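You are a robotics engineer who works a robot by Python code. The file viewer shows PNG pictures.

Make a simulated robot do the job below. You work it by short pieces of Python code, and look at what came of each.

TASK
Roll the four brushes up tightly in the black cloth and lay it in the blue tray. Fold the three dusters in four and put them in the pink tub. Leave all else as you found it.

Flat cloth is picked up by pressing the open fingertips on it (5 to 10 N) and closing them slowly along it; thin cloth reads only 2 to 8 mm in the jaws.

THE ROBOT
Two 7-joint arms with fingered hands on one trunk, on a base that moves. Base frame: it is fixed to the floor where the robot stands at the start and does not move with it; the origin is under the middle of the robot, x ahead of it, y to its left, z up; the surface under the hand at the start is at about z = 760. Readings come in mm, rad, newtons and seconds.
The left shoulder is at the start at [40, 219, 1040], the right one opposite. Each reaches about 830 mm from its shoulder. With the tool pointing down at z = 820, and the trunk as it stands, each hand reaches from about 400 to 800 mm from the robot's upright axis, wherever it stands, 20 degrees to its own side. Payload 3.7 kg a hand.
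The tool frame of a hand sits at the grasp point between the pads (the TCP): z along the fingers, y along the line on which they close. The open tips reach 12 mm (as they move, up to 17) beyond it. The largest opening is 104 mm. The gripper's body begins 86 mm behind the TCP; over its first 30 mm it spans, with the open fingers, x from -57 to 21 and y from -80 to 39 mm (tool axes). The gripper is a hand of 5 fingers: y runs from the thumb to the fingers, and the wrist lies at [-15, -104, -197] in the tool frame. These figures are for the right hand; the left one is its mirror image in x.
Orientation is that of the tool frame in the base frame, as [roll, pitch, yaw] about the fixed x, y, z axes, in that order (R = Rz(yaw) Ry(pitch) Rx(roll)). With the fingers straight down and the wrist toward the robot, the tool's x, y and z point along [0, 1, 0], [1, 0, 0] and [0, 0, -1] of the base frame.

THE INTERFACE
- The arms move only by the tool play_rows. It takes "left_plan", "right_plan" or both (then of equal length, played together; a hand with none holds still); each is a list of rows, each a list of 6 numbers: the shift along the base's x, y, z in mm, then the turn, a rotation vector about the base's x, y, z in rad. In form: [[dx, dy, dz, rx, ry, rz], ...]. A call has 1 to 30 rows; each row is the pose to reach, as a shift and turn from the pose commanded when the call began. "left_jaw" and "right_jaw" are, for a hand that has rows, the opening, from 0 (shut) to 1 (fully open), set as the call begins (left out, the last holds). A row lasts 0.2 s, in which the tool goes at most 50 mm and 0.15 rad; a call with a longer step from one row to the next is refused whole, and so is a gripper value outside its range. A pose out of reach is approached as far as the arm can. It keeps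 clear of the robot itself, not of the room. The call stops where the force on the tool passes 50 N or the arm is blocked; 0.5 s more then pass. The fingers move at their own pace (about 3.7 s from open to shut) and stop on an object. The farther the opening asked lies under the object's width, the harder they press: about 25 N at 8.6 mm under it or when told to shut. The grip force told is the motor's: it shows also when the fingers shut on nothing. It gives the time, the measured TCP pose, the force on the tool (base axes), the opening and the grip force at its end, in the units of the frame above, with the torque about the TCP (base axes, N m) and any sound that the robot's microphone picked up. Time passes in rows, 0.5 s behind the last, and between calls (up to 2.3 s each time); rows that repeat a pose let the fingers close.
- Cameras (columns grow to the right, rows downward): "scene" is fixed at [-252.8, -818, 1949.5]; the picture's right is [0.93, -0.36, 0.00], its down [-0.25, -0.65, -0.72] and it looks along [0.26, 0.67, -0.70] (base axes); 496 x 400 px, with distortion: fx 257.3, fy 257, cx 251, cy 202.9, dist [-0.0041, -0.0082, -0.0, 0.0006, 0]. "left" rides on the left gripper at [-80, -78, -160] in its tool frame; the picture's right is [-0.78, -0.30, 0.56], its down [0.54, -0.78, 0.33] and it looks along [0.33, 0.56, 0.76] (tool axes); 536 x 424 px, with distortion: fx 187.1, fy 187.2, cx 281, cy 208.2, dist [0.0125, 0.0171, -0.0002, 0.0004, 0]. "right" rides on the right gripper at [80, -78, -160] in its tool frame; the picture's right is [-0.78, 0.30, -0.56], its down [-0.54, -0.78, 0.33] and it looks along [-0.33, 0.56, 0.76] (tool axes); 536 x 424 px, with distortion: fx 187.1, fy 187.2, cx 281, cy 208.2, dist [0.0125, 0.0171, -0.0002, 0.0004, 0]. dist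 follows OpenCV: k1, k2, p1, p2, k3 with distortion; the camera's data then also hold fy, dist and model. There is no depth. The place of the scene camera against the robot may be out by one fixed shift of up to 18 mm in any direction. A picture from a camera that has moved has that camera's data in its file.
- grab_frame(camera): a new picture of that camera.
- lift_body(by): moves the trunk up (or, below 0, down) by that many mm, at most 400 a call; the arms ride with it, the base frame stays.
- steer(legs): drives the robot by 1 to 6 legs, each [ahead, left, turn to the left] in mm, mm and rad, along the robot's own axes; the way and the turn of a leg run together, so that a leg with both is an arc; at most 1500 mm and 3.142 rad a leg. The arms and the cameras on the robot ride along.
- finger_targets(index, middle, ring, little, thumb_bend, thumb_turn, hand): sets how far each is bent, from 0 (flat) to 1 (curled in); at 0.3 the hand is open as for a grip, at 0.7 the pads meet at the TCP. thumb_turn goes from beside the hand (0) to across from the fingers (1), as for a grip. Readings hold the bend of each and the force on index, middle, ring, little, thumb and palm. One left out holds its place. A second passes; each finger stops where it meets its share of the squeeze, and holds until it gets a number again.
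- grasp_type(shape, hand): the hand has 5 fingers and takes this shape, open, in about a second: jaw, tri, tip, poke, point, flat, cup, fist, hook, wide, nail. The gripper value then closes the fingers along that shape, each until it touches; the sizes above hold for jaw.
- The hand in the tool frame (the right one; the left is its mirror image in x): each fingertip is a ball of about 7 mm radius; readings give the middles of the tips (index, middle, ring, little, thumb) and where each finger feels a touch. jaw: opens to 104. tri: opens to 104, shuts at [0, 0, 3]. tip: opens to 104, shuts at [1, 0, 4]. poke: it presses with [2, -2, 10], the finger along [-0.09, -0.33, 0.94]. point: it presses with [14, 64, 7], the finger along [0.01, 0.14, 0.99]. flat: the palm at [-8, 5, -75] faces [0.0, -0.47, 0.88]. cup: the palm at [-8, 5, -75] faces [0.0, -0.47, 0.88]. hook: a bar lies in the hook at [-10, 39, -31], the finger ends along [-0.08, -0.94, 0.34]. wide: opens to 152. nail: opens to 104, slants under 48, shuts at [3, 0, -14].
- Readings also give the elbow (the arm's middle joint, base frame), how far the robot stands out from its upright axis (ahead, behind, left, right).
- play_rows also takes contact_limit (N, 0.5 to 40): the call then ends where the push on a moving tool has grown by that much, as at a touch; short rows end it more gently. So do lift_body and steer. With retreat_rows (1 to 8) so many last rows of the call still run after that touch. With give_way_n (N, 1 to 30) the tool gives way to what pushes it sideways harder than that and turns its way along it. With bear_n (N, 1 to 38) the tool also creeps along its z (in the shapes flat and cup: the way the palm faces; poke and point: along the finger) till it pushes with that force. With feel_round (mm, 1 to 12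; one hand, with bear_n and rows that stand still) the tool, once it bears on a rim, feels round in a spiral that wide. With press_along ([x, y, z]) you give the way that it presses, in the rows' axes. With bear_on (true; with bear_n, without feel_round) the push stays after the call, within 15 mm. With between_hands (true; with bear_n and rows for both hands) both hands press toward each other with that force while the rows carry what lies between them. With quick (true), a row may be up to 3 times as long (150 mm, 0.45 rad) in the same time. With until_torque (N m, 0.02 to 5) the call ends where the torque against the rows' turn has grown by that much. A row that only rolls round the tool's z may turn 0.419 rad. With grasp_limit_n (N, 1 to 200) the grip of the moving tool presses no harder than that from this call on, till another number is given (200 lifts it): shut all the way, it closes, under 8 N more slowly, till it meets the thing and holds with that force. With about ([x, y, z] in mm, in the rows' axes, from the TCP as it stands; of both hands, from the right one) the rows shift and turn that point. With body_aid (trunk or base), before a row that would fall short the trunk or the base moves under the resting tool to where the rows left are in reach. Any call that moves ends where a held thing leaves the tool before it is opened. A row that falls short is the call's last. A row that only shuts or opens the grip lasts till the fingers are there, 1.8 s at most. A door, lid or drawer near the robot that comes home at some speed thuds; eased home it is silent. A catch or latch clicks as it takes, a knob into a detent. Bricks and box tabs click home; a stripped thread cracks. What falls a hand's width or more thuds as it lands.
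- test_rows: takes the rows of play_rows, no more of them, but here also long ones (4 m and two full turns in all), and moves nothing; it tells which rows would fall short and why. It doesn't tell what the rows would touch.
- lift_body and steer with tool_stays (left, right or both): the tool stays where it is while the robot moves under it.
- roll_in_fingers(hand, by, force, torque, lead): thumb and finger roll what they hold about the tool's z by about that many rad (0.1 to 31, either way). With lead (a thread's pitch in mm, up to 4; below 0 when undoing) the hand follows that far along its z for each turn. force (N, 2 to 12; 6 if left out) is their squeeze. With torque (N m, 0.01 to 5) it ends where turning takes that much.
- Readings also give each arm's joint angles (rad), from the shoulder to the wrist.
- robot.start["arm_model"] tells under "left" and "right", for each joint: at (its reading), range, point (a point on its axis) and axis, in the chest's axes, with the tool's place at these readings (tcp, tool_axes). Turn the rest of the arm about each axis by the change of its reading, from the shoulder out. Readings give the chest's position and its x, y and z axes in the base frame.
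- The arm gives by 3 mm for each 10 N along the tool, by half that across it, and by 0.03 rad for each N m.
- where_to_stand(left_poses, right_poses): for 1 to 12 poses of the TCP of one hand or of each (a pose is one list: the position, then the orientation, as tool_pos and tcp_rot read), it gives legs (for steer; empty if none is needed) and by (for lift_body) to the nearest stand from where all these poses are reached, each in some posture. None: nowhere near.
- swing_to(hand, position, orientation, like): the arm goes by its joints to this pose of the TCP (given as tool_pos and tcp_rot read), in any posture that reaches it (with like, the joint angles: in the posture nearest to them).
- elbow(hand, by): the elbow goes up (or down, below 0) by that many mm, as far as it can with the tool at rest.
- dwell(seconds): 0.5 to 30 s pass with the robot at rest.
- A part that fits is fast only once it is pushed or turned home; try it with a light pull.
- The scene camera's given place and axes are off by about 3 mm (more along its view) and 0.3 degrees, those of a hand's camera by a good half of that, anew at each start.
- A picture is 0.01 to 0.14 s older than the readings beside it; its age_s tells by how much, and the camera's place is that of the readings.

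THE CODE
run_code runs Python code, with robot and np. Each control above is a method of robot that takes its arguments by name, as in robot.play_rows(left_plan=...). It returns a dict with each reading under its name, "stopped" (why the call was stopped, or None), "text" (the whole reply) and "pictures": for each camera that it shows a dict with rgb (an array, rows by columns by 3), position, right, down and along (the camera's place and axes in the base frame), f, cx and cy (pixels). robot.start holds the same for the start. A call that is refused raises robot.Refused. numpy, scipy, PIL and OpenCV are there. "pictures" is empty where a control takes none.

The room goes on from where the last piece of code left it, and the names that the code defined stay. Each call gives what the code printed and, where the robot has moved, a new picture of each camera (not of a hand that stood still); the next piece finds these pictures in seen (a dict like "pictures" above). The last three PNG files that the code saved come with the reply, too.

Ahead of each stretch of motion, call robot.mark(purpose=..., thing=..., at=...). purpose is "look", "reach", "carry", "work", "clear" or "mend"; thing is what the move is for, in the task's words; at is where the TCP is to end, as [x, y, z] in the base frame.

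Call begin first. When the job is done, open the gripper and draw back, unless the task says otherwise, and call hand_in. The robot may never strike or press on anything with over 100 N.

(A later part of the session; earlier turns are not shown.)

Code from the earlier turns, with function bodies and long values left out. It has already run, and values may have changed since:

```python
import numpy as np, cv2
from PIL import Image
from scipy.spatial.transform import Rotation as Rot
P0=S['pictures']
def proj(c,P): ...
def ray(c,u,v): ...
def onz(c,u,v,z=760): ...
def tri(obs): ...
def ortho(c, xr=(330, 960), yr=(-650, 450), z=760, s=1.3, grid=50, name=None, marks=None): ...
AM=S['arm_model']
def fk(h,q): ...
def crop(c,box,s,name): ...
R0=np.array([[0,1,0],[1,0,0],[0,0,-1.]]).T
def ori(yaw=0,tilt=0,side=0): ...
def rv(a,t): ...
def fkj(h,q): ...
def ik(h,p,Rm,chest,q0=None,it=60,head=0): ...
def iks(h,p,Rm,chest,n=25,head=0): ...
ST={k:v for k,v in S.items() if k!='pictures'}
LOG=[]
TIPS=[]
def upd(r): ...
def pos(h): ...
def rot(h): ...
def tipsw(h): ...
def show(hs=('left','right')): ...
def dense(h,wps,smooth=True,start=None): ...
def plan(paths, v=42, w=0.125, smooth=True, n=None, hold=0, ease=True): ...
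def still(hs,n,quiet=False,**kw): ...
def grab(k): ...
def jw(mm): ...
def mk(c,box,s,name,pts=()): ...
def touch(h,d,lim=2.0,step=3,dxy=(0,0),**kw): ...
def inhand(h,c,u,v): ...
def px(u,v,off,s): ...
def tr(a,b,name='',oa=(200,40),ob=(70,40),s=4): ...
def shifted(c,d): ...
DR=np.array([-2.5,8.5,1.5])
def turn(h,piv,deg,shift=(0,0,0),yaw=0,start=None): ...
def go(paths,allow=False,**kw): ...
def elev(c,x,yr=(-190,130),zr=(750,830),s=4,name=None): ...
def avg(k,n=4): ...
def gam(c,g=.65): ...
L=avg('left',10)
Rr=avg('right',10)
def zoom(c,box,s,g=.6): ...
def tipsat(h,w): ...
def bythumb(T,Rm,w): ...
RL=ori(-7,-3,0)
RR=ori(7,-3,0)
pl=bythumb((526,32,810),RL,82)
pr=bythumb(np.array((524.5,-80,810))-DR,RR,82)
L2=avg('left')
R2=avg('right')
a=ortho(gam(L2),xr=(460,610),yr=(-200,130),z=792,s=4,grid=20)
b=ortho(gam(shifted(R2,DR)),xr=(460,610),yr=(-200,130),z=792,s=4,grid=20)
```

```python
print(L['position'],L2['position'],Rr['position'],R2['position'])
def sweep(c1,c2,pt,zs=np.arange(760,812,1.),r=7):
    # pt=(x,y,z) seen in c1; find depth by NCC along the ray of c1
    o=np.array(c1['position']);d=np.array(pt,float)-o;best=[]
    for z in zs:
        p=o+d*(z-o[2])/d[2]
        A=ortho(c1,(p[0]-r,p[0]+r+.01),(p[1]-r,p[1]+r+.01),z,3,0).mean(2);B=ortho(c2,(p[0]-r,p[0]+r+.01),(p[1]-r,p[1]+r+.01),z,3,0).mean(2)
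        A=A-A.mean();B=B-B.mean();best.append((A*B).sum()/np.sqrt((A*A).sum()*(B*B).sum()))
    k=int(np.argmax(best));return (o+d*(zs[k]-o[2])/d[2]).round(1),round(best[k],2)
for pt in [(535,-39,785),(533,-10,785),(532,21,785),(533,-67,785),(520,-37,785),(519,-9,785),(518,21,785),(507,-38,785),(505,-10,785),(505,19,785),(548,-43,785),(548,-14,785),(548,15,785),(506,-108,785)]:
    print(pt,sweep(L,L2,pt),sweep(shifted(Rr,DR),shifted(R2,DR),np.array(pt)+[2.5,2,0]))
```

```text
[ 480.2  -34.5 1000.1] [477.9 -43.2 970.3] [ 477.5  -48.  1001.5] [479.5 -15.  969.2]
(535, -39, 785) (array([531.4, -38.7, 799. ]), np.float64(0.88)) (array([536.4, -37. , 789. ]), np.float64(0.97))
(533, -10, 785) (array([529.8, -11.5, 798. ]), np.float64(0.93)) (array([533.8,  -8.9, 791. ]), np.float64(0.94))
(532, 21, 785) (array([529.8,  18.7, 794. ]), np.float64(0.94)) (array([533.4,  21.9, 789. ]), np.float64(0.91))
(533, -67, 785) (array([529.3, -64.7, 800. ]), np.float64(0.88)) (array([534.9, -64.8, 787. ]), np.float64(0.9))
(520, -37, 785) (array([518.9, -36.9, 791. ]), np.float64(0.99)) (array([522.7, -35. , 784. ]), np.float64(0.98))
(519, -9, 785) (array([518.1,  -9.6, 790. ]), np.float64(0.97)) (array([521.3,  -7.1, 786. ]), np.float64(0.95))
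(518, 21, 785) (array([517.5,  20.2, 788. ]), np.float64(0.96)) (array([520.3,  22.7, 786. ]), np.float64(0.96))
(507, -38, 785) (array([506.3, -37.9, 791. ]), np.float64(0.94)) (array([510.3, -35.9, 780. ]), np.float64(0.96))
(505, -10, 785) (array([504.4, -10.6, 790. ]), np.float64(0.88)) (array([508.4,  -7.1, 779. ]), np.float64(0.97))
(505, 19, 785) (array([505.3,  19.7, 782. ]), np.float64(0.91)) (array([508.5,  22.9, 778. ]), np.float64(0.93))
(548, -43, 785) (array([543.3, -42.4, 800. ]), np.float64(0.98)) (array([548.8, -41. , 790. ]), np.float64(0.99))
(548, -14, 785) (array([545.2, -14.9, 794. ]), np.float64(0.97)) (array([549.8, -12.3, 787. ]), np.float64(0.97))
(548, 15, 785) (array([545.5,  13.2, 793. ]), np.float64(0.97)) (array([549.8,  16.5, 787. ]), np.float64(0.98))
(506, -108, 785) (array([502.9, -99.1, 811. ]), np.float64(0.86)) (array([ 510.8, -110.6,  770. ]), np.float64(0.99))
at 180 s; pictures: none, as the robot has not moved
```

```python
robot.mark(purpose='reach',thing='the black cloth',at=[574,26,801])
zs=[3,6,8,9.5,11,12.3,13.6,14.8,16]
r=upd(robot.play_rows(left_plan=[[1,0,-z,0,0,0] for z in zs],right_plan=[[1,1,-z,0,0,0] for z in zs],contact_limit=0.9));show()
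```

```text
t 182.1 stopped: None | base [121.0, -0.7, -0.001] chest z 1150.2
  left [573.8  26.5 799.7] side/tilt/yaw [ 0.4 -3.  -7. ] F [0.2, 0.1, 0.3] w 83.8 gf 0.1 ff [0.0, 0.0, 0.0, 0.0, 0.1, 0.0]
     q [0.613, 0.351, -1.04, 1.958, 0.136, -1.546, 0.979] tips [[620.0, 15.0, 798.0], [624.0, 31.0, 798.0], [625.0, 48.0, 802.0], [525.0, 32.0, 794.0]]
  right [574.8 -81.7 797.3] side/tilt/yaw [ 0.  -2.9  7.2] F [-0.1, -0.1, 0.1] w 81.3 gf 0.1 ff [0.1, 0.0, 0.1, 0.0, 0.0, 0.0]
     q [0.955, 0.641, -1.428, 2.033, 0.361, -1.358, 1.302] tips [[623.0, -69.0, 796.0], [623.0, -86.0, 795.0], [626.0, -104.0, 800.0], [526.0, -87.0, 792.0]]
  > left joints allow a turn about the tool's z of: [4.014, -0.698]
  > right joints allow a turn about the tool's z of: [0.698, -4.014]
at 182 s; pictures: scene, right, left
```

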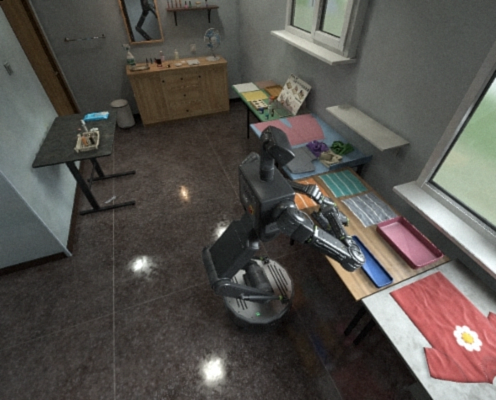

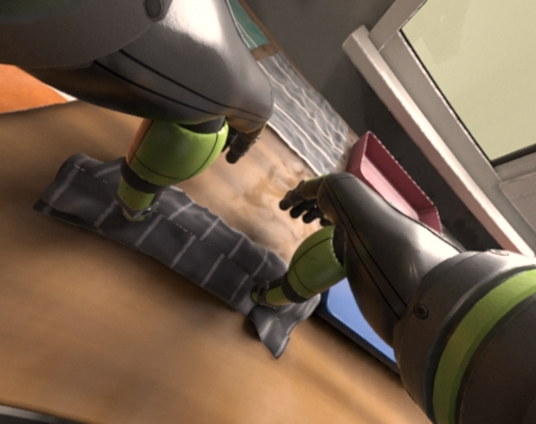

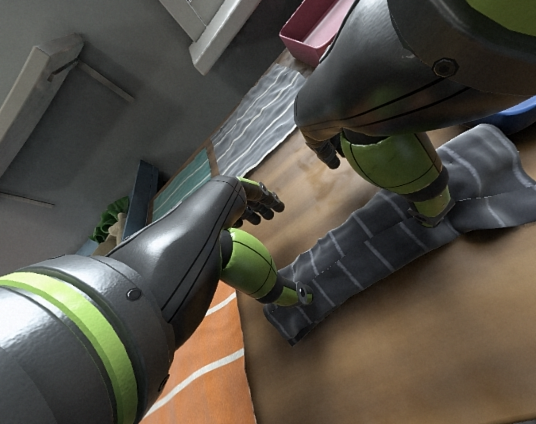

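```python
L3=avg('left');R3=avg('right')
a=ortho(gam(L3),xr=(470,590),yr=(-170,110),z=786,s=4.5,grid=20)
b=ortho(gam(shifted(R3,DR)),xr=(470,590),yr=(-170,110),z=786,s=4.5,grid=20)
Image.fromarray(np.vstack([a,b])).save('a.png')
Image.fromarray(np.vstack([zoom(L3,(250,150,536,360),4),zoom(R3,(20,140,306,370),4)])).save('b.png')
```

```text
at 182 s; pictures: a.png, b.png
```

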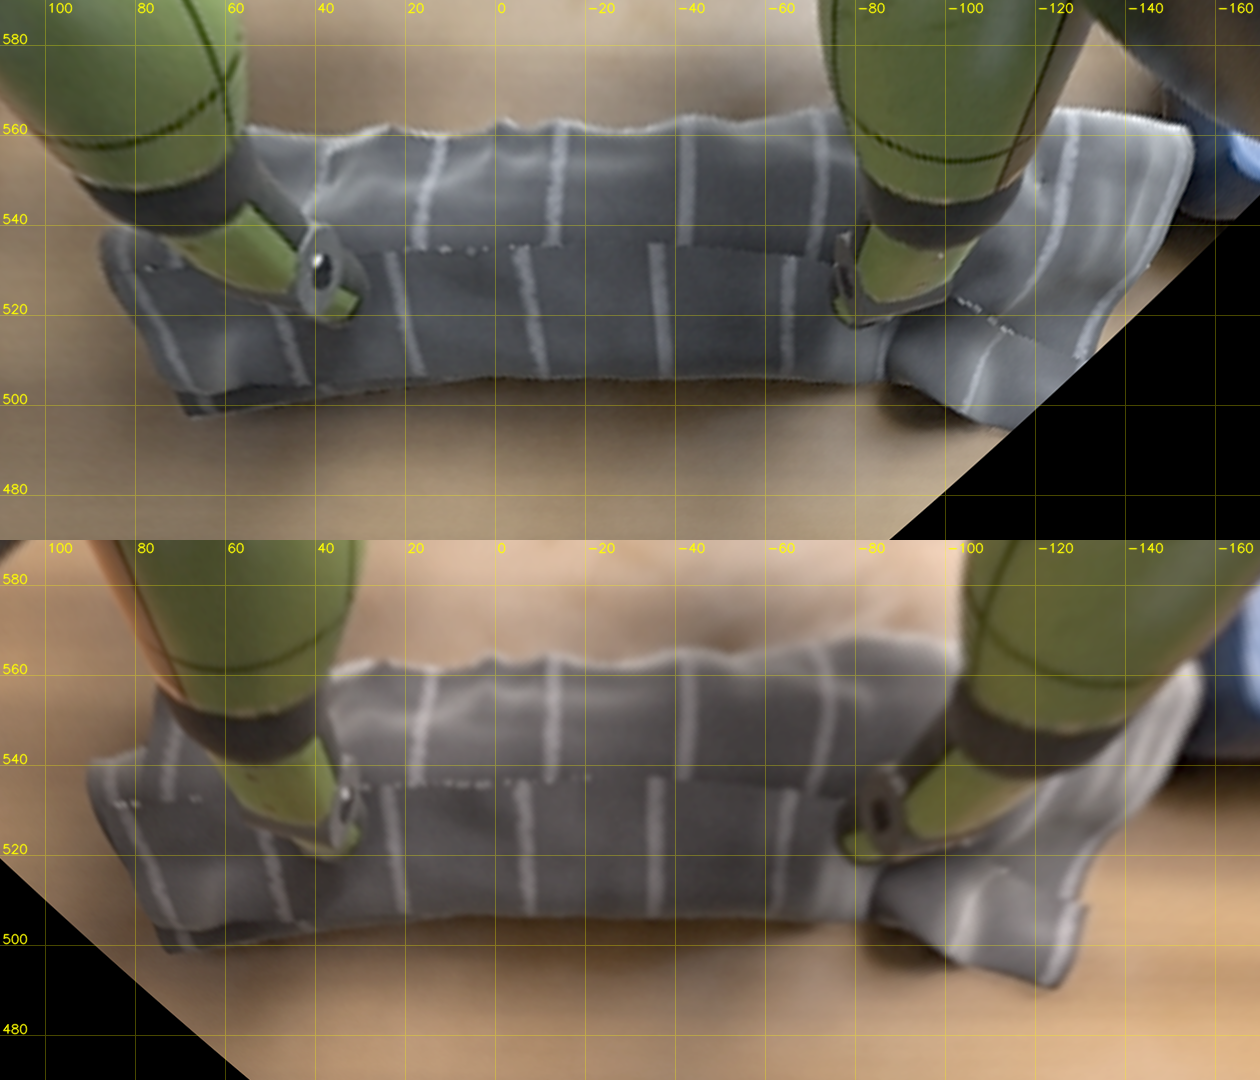

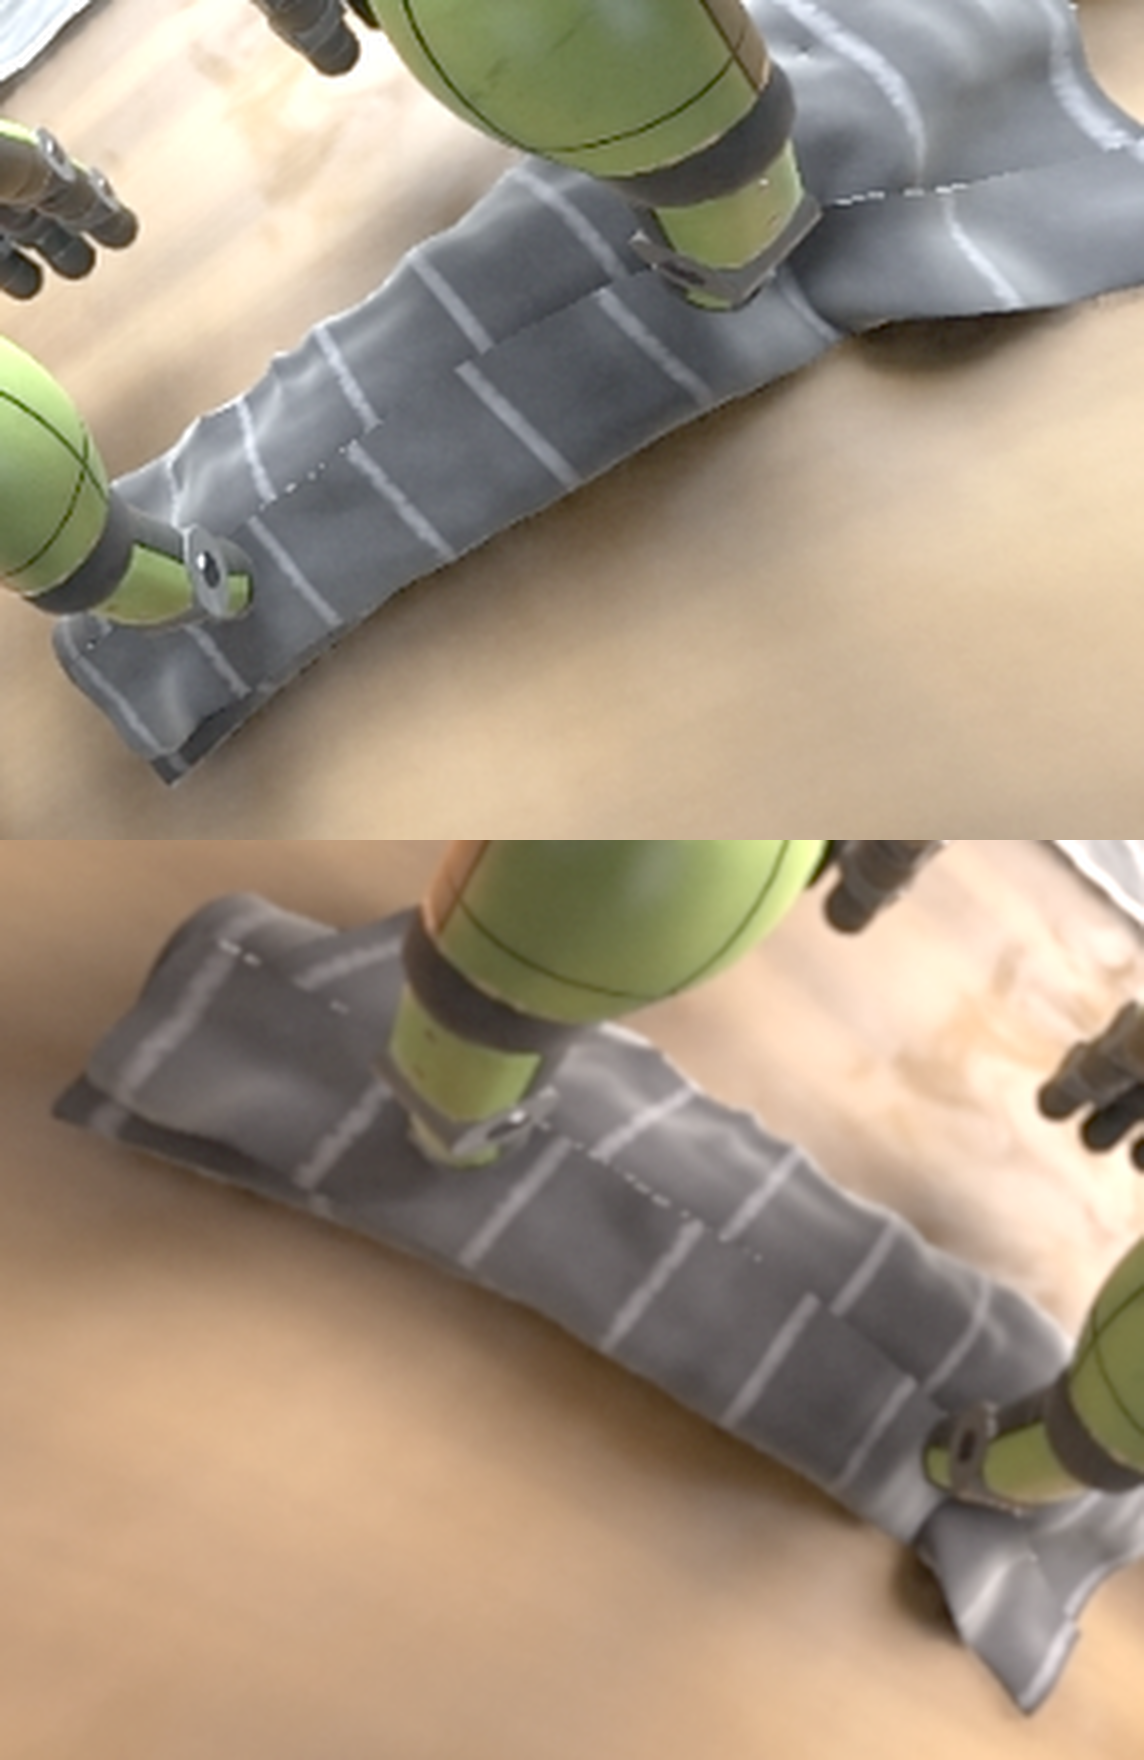

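```python
zs=[1.5,3,4.3,5.6,6.8,8]
r=upd(robot.play_rows(left_plan=[[1,0,-z,0,0,0] for z in zs],right_plan=[[0.5,1,-z,0,0,0] for z in zs],contact_limit=0.8));show()
L3=avg('left');R3=avg('right')
Image.fromarray(np.vstack([zoom(L3,(250,150,536,360),3),zoom(R3,(20,140,306,370),3)])).save('b.png')
```

```text
t 183.5 stopped: stopped in row 4 (left hand): the force on the tool changed by as much as was asked; the commanded pose now lies on the row's line, as far along as the tool got | base [121.0, -0.7, -0.001] chest z 1150.2
  left [575.   26.1 796.2] side/tilt/yaw [ 0.4 -3.  -7. ] F [-0.9, 0.4, 0.1] w 83.8 gf 0.1 ff [0.1, 0.0, 0.0, 0.0, 0.0, 0.0]
     q [0.609, 0.349, -1.042, 1.946, 0.131, -1.534, 0.979] tips [[621.0, 14.0, 795.0], [625.0, 31.0, 795.0], [627.0, 48.0, 799.0], [525.0, 32.0, 791.0]]
  right [575.9 -80.8 792.9] side/tilt/yaw [ 0.  -2.9  7.2] F [0.0, 0.1, -0.1] w 81.3 gf 0.0 ff [0.0, 0.1, 0.1, 0.0, 0.1, 0.0]
     q [0.948, 0.635, -1.431, 2.021, 0.351, -1.351, 1.304] tips [[624.0, -68.0, 792.0], [624.0, -85.0, 791.0], [627.0, -103.0, 795.0], [528.0, -86.0, 788.0]]
  > left joints allow a turn about the tool's z of: [4.014, -0.698]
  > right joints allow a turn about the tool's z of: [0.698, -4.014]
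  > stopped in row 4 (left hand): the force on the tool changed by as much as was asked; the commanded pose now lies on the row's line, as far along as the tool got
at 183 s; pictures: scene, right, left, b.png
```

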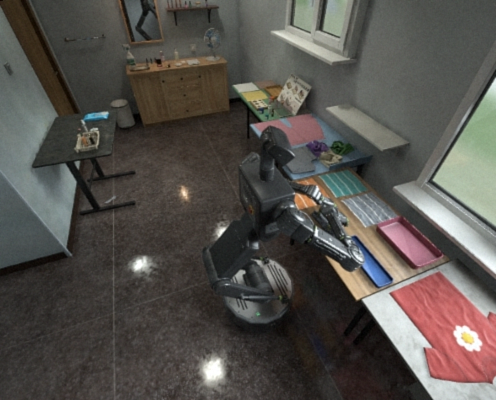

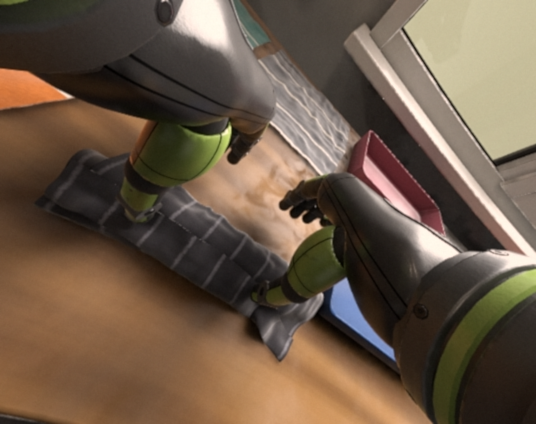

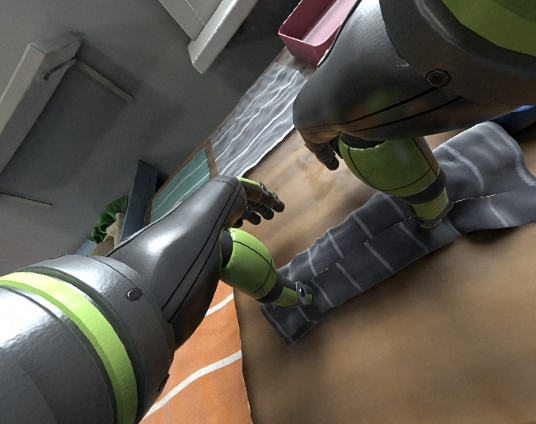

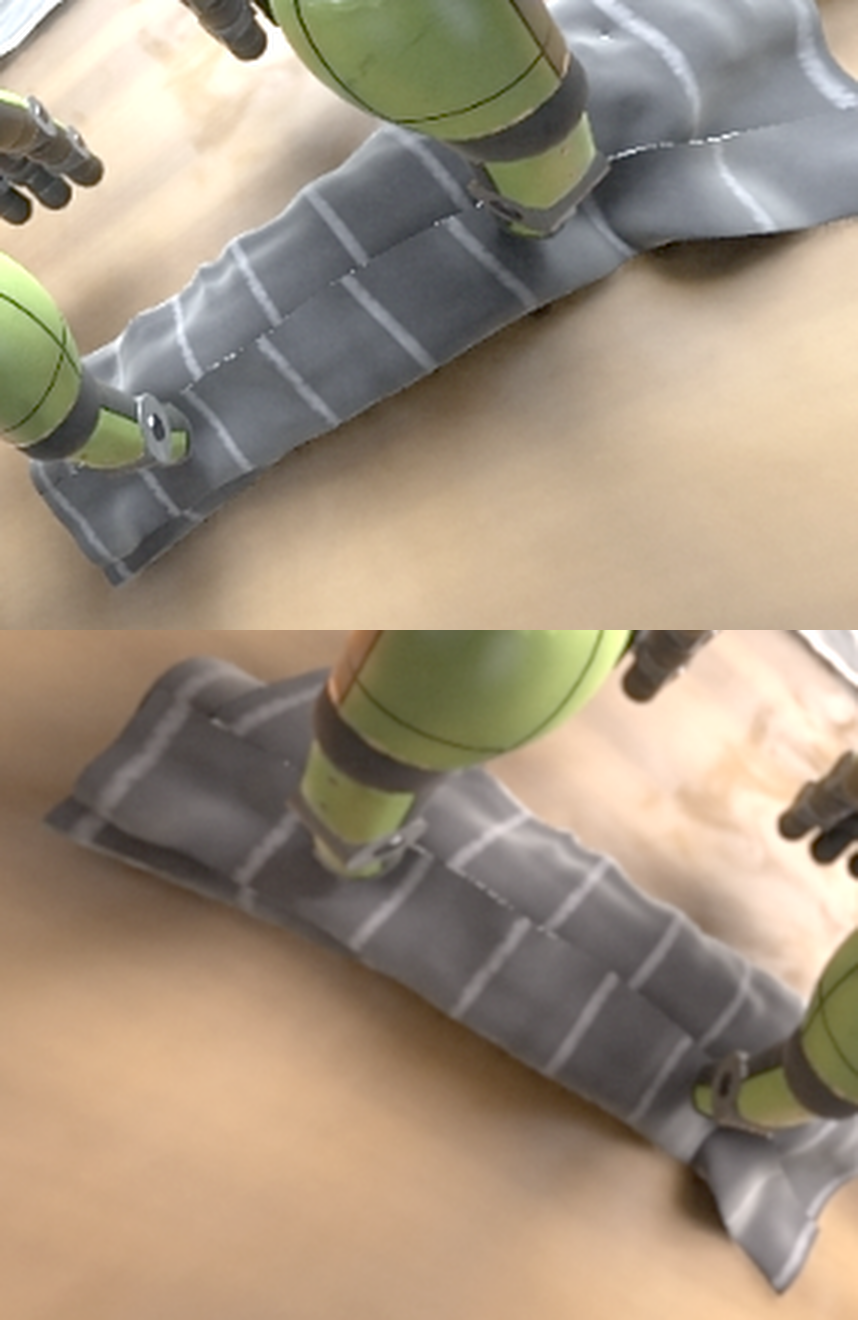

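```python
P={}
for h in ('left','right'):
    t0=tipsw(h)[4];off=pos(h)-t0;d=np.zeros(3) if h=='left' else -DR
    P[h]=[(np.array([x+d[0],t0[1],z+d[2]])+off,None) for x,z in [(519.5,785),(513,778),(507.5,770.5),(502,768.3),(494,768.2)]]
robot.mark(purpose='work',thing='the black cloth',at=P['left'][-1][0].round().tolist())
go(P,n=11)
L3=avg('left');R3=avg('right')
a=ortho(gam(L3),xr=(450,590),yr=(-190,120),z=775,s=4,grid=20)
b=ortho(gam(shifted(R3,DR)),xr=(450,590),yr=(-190,120),z=775,s=4,grid=20)
Image.fromarray(np.vstack([a,b])).save('a.png')
Image.fromarray(np.vstack([zoom(L3,(230,80,536,360),3),zoom(R3,(20,100,326,380),3)])).save('b.png')
```

```text
t 186.0 stopped: None | base [121.0, -0.7, -0.001] chest z 1150.2
  left [543.3  26.1 772.6] side/tilt/yaw [ 0.4 -3.1 -7.1] F [0.1, 0.5, 0.3] w 82.8 gf 0.1 ff [0.0, 0.1, 0.0, 0.0, 0.0, 0.1]
     q [0.524, 0.372, -1.084, 1.998, 0.047, -1.522, 1.021] tips [[590.0, 14.0, 771.0], [593.0, 31.0, 771.0], [595.0, 48.0, 775.0], [495.0, 32.0, 767.0]]
  right [544.8 -80.9 772.6] side/tilt/yaw [ 0.  -2.9  7.2] F [0.1, 0.2, -0.1] w 81.3 gf 0.0 ff [0.1, 0.1, 0.1, 0.1, 0.1, 0.0]
     q [0.871, 0.649, -1.463, 2.079, 0.253, -1.372, 1.354] tips [[593.0, -68.0, 771.0], [593.0, -85.0, 771.0], [596.0, -103.0, 775.0], [496.0, -86.0, 767.0]]
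  > left joints allow a turn about the tool's z of: [4.189, -0.698]
  > right joints allow a turn about the tool's z of: [0.698, -1.047]
at 186 s; pictures: scene, right, left, a.png, b.png
```

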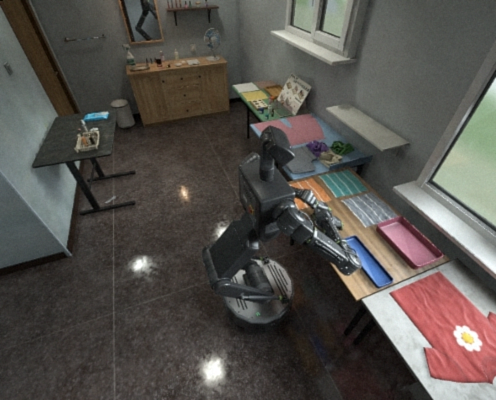

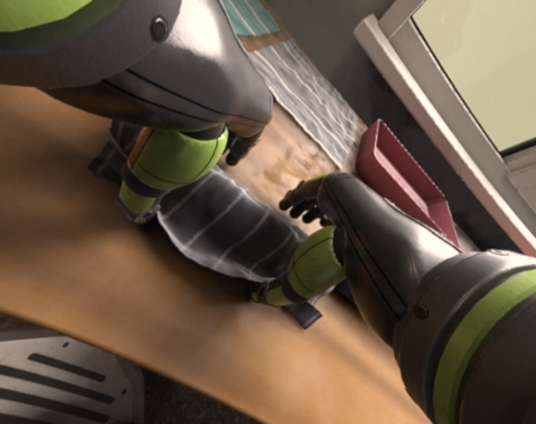

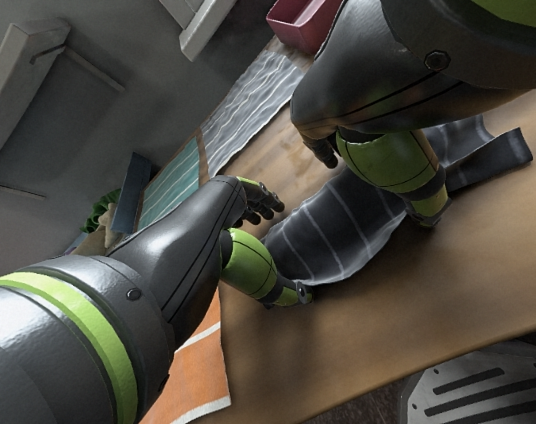

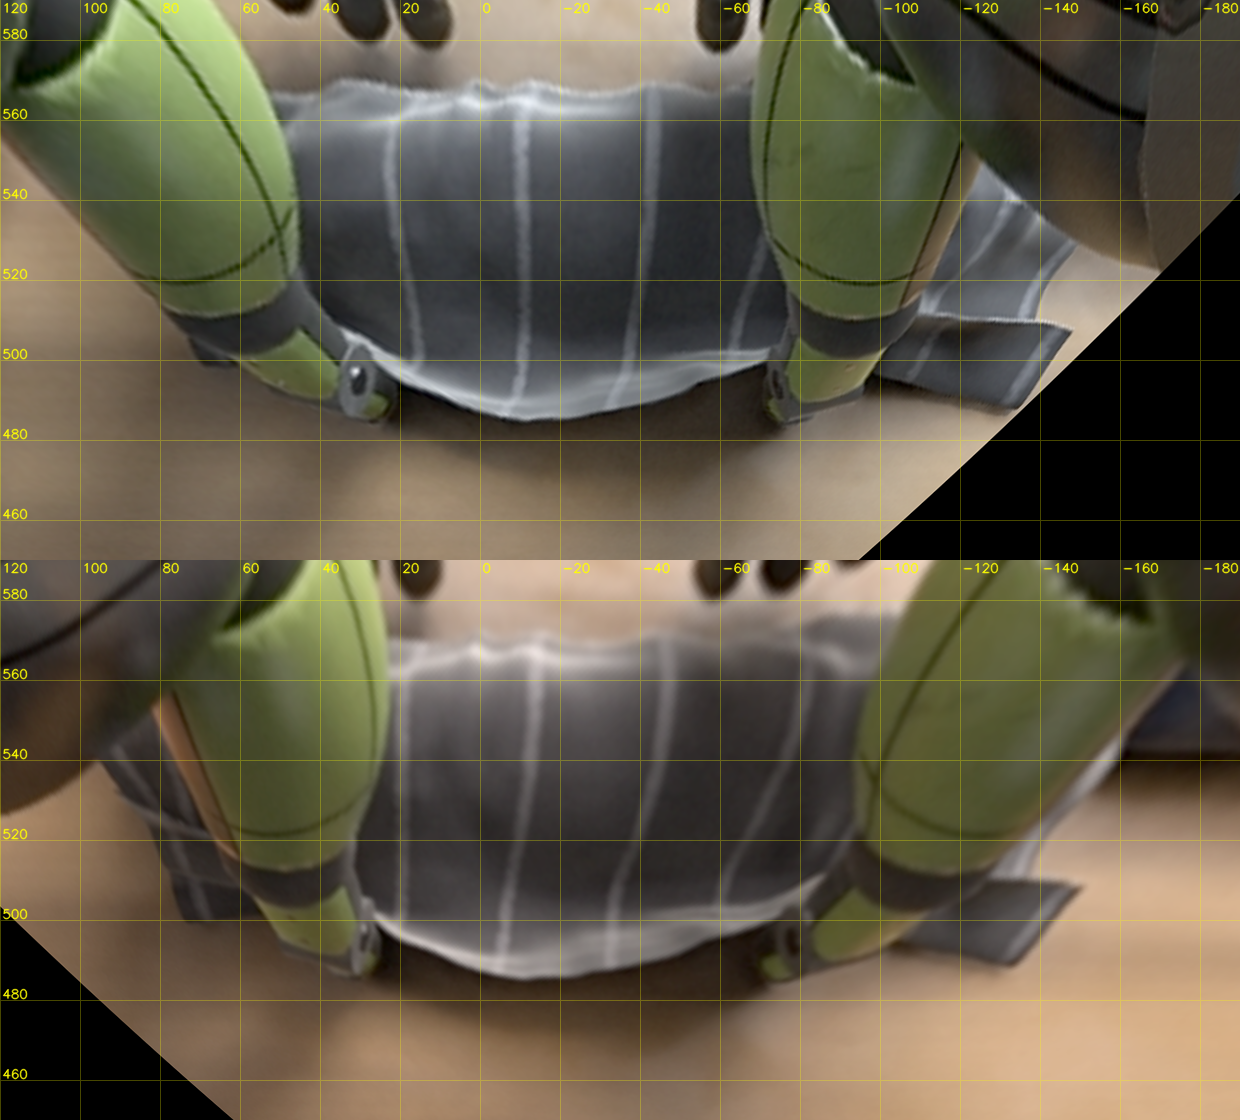

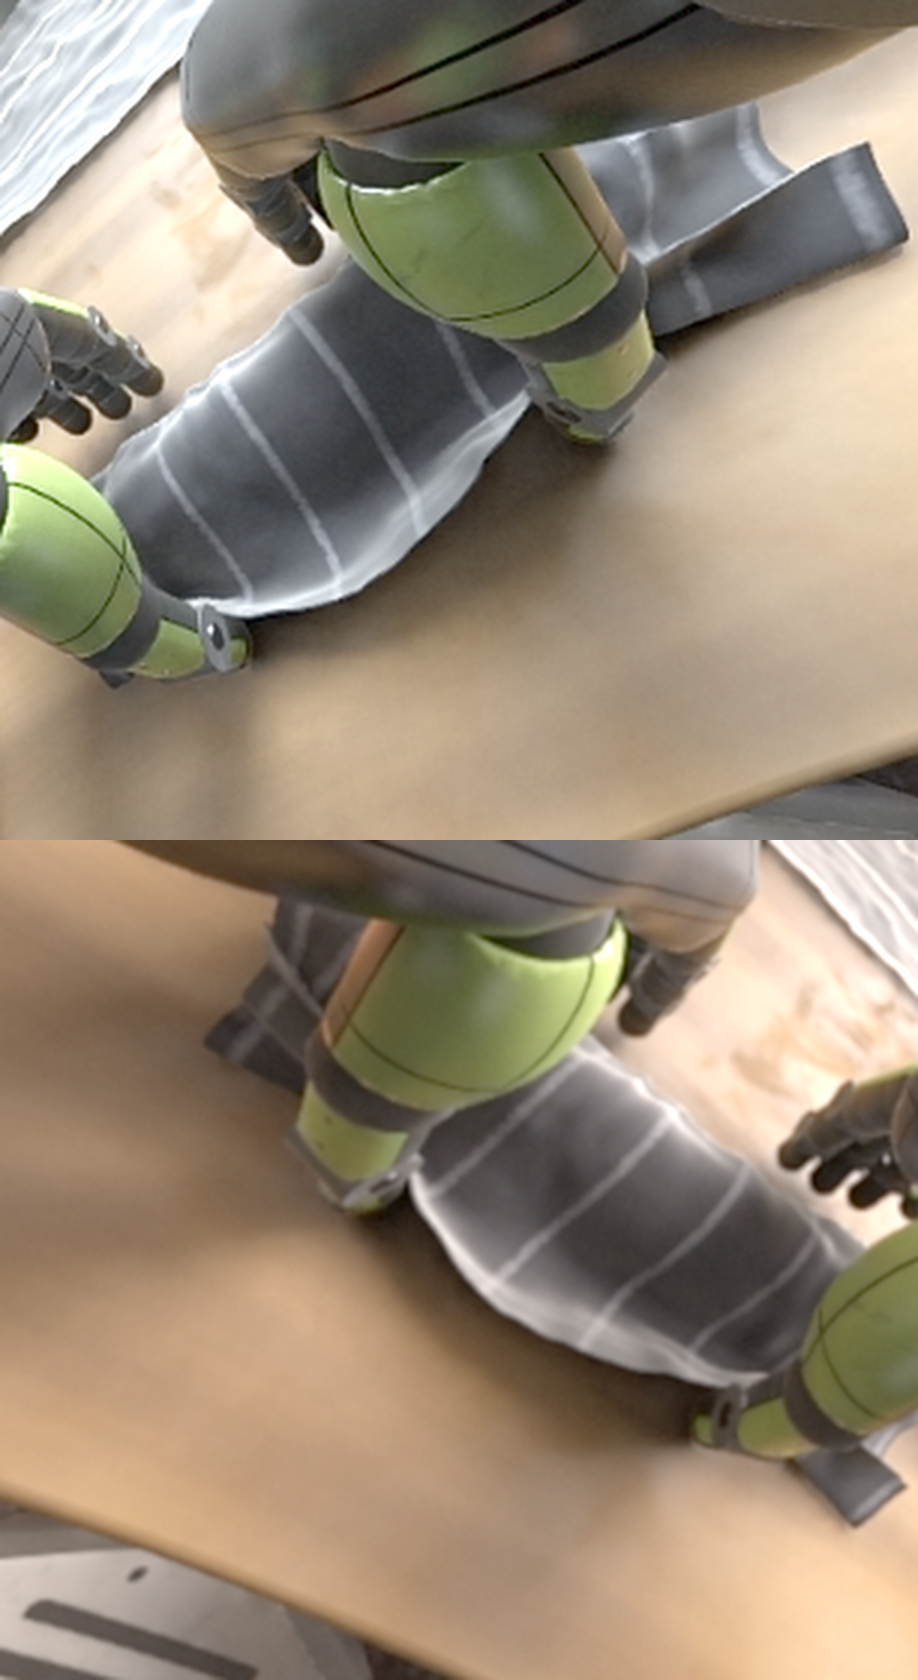

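```python
P={h:[(pos(h)+[-9,0,2],None),(pos(h)+[-16,0,16],None),(pos(h)+[-22,0,36],None)] for h in ('left','right')}
robot.mark(purpose='clear',thing='the black cloth',at=P['left'][-1][0].round().tolist())
go(P,n=9,left_jaw=1,right_jaw=1)
L3=avg('left');R3=avg('right')
a=ortho(gam(L3),xr=(450,590),yr=(-190,120),z=775,s=4,grid=20)
b=ortho(gam(shifted(R3,DR)),xr=(450,590),yr=(-190,120),z=775,s=4,grid=20)
Image.fromarray(np.vstack([a,b])).save('a.png')
Image.fromarray(np.vstack([zoom(L3,(230,60,536,340),3),zoom(R3,(20,70,326,350),3)])).save('b.png')
```

```text
t 188.3 stopped: None | base [121.0, -0.7, -0.001] chest z 1149.7
  left [521.1  26.5 809.4] side/tilt/yaw [ 0.4 -3.1 -7. ] F [0.1, -0.1, 0.1] w 96.7 gf 0.1 ff [0.0, 0.0, 0.0, 0.0, 0.0, 0.0]
     q [0.534, 0.363, -1.066, 2.135, 0.061, -1.672, 1.012] tips [[577.0, 14.0, 809.0], [581.0, 30.0, 808.0], [583.0, 48.0, 813.0], [463.0, 34.0, 805.0]]
  right [522.5 -80.4 808.6] side/tilt/yaw [ 0.1 -3.   7.1] F [-0.1, 0.4, 0.0] w 98.2 gf 0.0 ff [0.1, 0.0, 0.0, 0.0, 0.0, 0.0]
     q [0.909, 0.668, -1.445, 2.218, 0.298, -1.496, 1.375] tips [[579.0, -67.0, 809.0], [582.0, -84.0, 808.0], [585.0, -101.0, 811.0], [463.0, -87.0, 805.0]]
  > left joints allow a turn about the tool's z of: [4.363, -0.524]
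  > right joints allow a turn about the tool's z of: [0.698, -4.363]
at 189 s; pictures: scene, right, left, a.png, b.png
```

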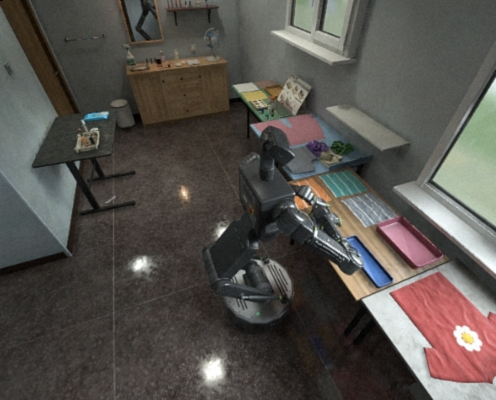

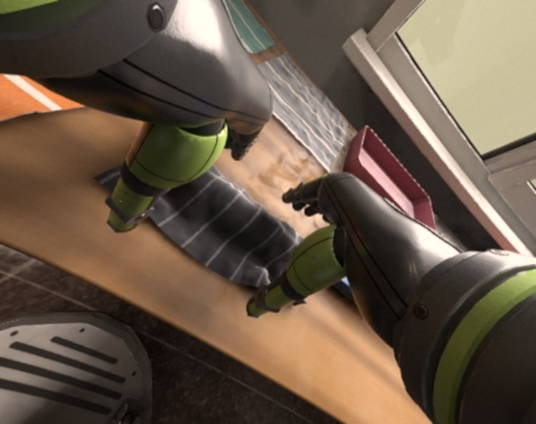

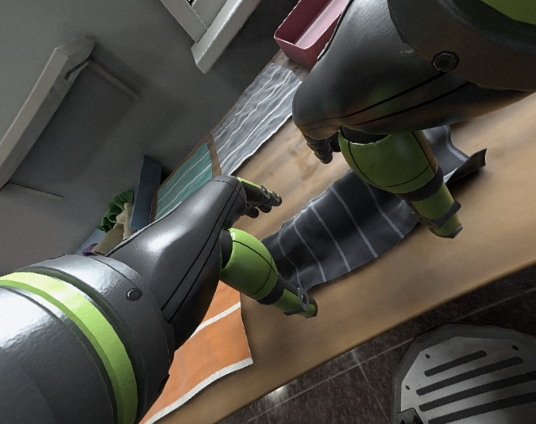

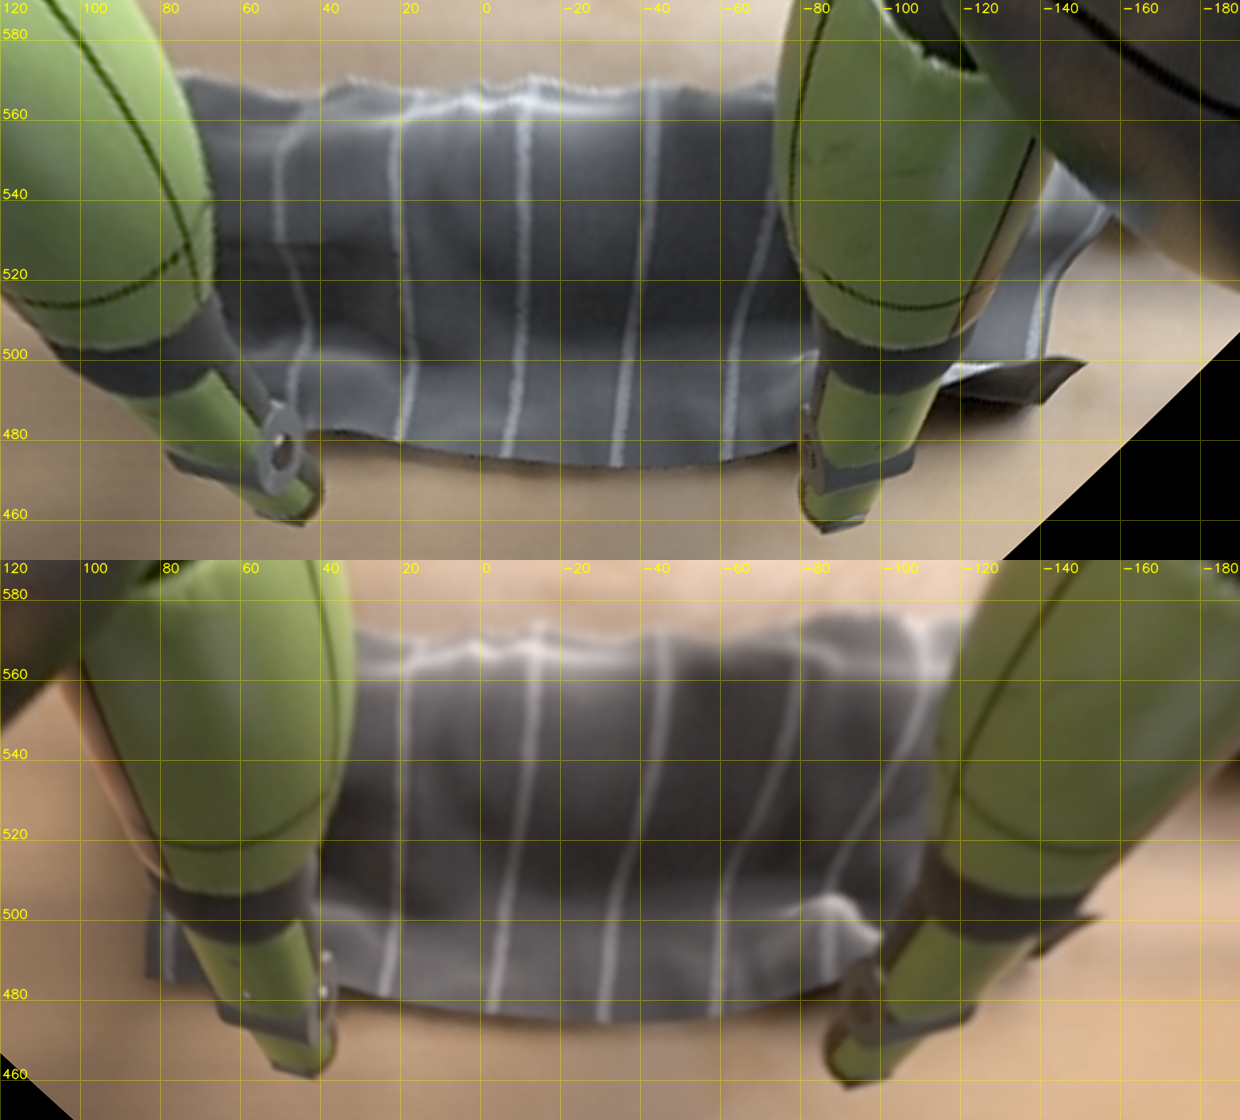

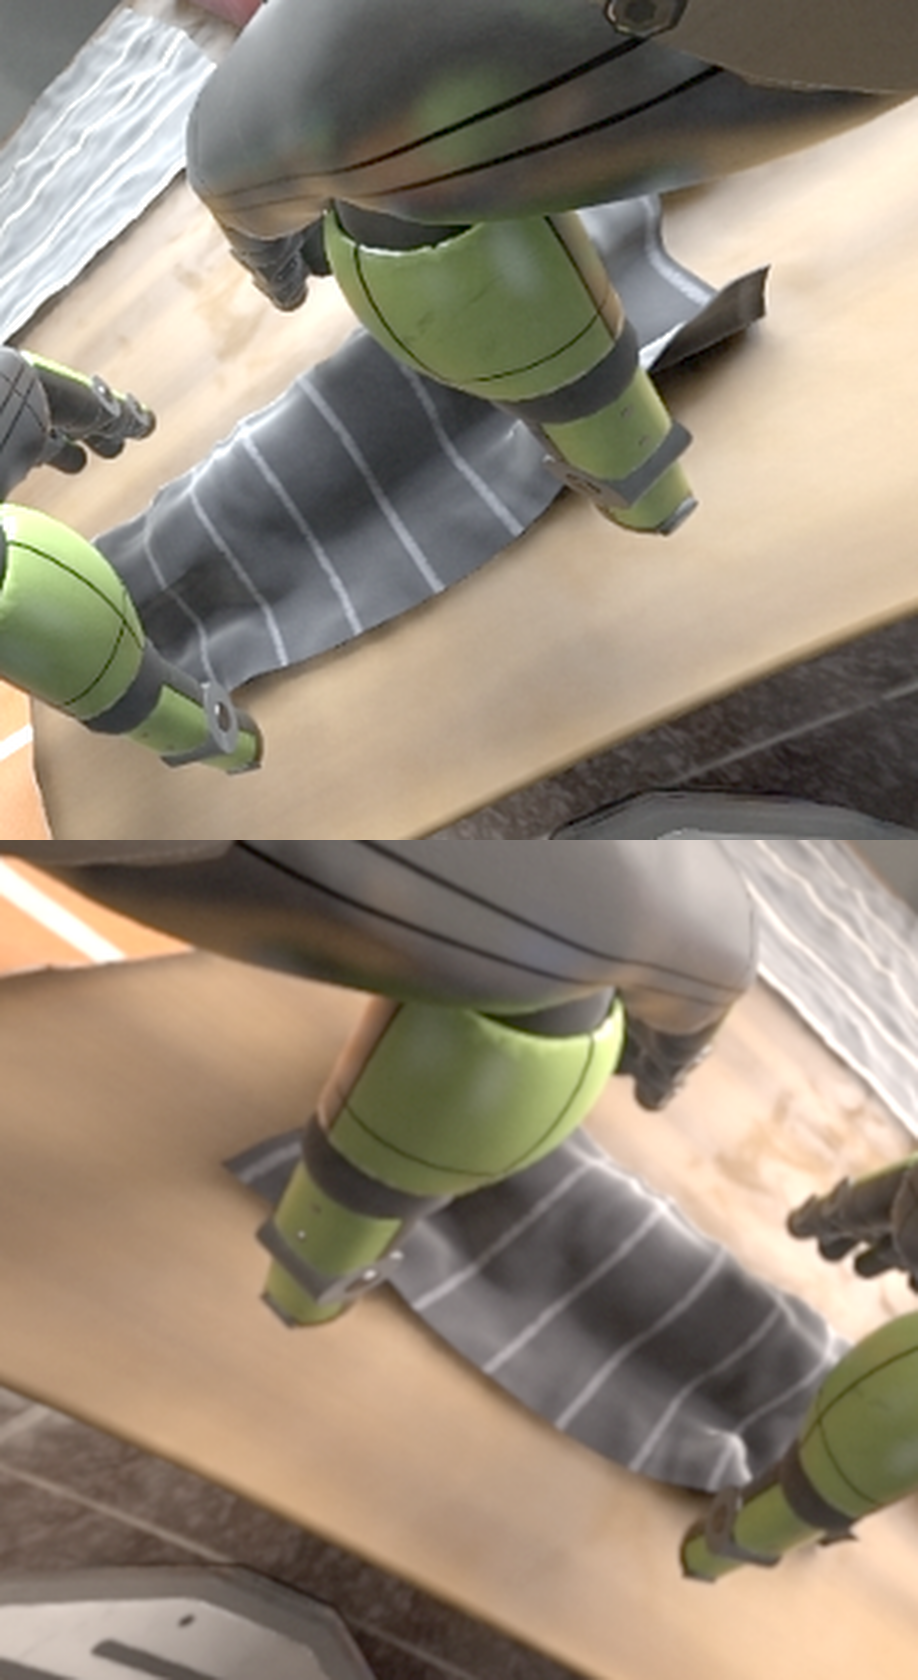

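```python
RL=ori(-7,1.5,0);RR=ori(7,1.5,0)
gl=np.array([541.5,26,775]);gr=np.array([546,-81,773.5])
d=np.array([64,-278,0])
for tl in (0,-15):
  go({'left':[(gl,RL),(gl+[0,0,60],RL),(gl+d+[35,0,50],ori(-7,tl,0)),(gl+d,ori(-7,tl/2,0))],'right':[(gr,RR),(gr+[0,0,60],RR),(gr+d+[35,0,50],ori(7,tl,0)),(gr+d,ori(7,tl/2,0))]},test=True)
ch=np.array(ST['chest position'])
for h,g,Rm in (('left',gl,RL),('right',gr,RR)):
    print(h,ik(h,g+d,Rm,ch,ST[h+'_joint angles']))
print(AM['left']['range'],AM['right']['range'])
```

```text
16 rows left hand would fall short: row 12, 13, 14, 15, 16 (row 12: the arm would meet the robot's body; short by 21.0 mm and 0.0 rad; no clear posture reaches the last pose from here; it does with the base -71.0 mm ahead and -71.0 to the left and the trunk moved by -150.0; with body_aid the robot looks for a place from which the rows are in reach)
left fingertips at the last pose, as now bent (base frame): [[662.0, -265.0, 772.0], [665.0, -248.0, 771.0], [668.0, -232.0, 775.0], [668.0, -216.0, 794.0], [548.0, -245.0, 774.0]]
right fingertips at the last pose, as now bent (base frame): [[667.0, -346.0, 771.0], [670.0, -363.0, 770.0], [672.0, -380.0, 773.0], [669.0, -394.0, 791.0], [551.0, -366.0, 772.0]]
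16 rows left hand would fall short: row 12, 13, 14, 15, 16 (row 12: the arm would meet the robot's body; short by 11.0 mm and 0.017 rad; no clear posture reaches the last pose from here; it does with the base -71.0 mm ahead and -71.0 to the left; with body_aid the robot looks for a place from which the rows are in reach)
left fingertips at the last pose, as now bent (base frame): [[662.0, -265.0, 779.0], [665.0, -248.0, 778.0], [668.0, -231.0, 782.0], [665.0, -216.0, 801.0], [548.0, -245.0, 766.0]]
right fingertips at the last pose, as now bent (base frame): [[667.0, -346.0, 778.0], [670.0, -363.0, 777.0], [672.0, -380.0, 780.0], [666.0, -395.0, 797.0], [551.0, -366.0, 764.0]]
left (np.float64(94.84086202525347), array([ 1.06, -0.38, -1.49,  0.73,  0.43, -1.23,  1.27]), array([ 414.09,   82.65, 1010.96]), 0.020000000000000018)
right (np.float64(2.234796298623389e-13), array([ 0.79,  1.2 , -1.18,  1.73,  0.9 , -0.73,  0.59]), array([ 262.23, -508.28, 1063.63]), 0.7823242169147551)
[[-1.15192, 2.96706], [-0.40143, 2.56563], [-2.56563, 2.56563], [0.03491, 2.51327], [-2.86234, 2.86234], [-2.00713, 2.00713], [-3.00197, 3.00197]] [[-1.15192, 2.96706], [-0.40143, 2.56563], [-2.56563, 2.56563], [0.03491, 2.51327], [-2.86234, 2.86234], [-2.00713, 2.00713], [-3.00197, 3.00197]]
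at 191 s; pictures: scene
```

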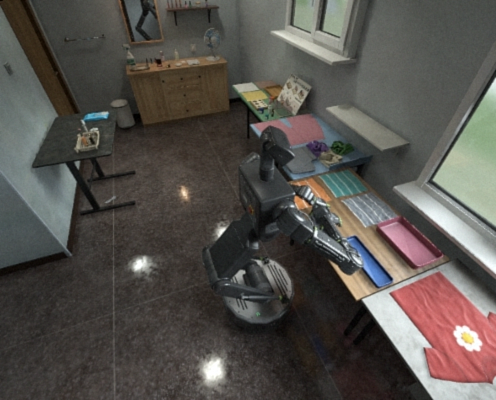

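```python
robot.mark(purpose='reach',thing='the black cloth',at=gl.tolist())
gl=np.array([542,26,775]);gr=np.array([546.5,-81,774])
go({'left':[(gl+[-3,0,30],RL),(gl+[0,0,18],RL),(gl,RL)],'right':[(gr+[-3,0,30],RR),(gr+[0,0,18],RR),(gr,RR)]},n=13,left_jaw=jw(56),right_jaw=jw(56))
L3=avg('left');R3=avg('right')
a=ortho(gam(L3),xr=(450,600),yr=(-190,120),z=770,s=4,grid=20)
b=ortho(gam(shifted(R3,DR)),xr=(450,600),yr=(-190,120),z=770,s=4,grid=20)
Image.fromarray(np.vstack([a,b])).save('a.png')
Image.fromarray(np.vstack([zoom(L3,(230,80,536,360),3),zoom(R3,(20,100,326,380),3)])).save('b.png')
```

```text
t 193.9 stopped: None | base [121.0, -0.7, -0.001] chest z 1150.1
  left [542.7  26.  774.9] side/tilt/yaw [-0.1  1.6 -7.1] F [-0.4, 0.5, 0.0] w 55.7 gf 0.0 ff [0.0, 0.0, 0.0, 0.0, 0.0, 0.1]
     q [0.546, 0.351, -1.042, 1.974, 0.147, -1.567, 0.983] tips [[577.0, 16.0, 770.0], [579.0, 32.0, 770.0], [582.0, 49.0, 774.0], [507.0, 30.0, 773.0]]
  right [546.5 -81.4 773.8] side/tilt/yaw [0.  1.2 7.1] F [-0.1, 0.2, 0.0] w 55.9 gf 0.0 ff [0.1, 0.1, 0.1, 0.0, 0.0, 0.0]
     q [0.892, 0.637, -1.431, 2.047, 0.365, -1.382, 1.306] tips [[580.0, -72.0, 769.0], [583.0, -88.0, 769.0], [586.0, -104.0, 772.0], [510.0, -85.0, 771.0]]
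  > left joints allow a turn about the tool's z of: [4.014, -0.698]
  > right joints allow a turn about the tool's z of: [0.698, -4.014]
at 194 s; pictures: scene, right, left, a.png, b.png
```

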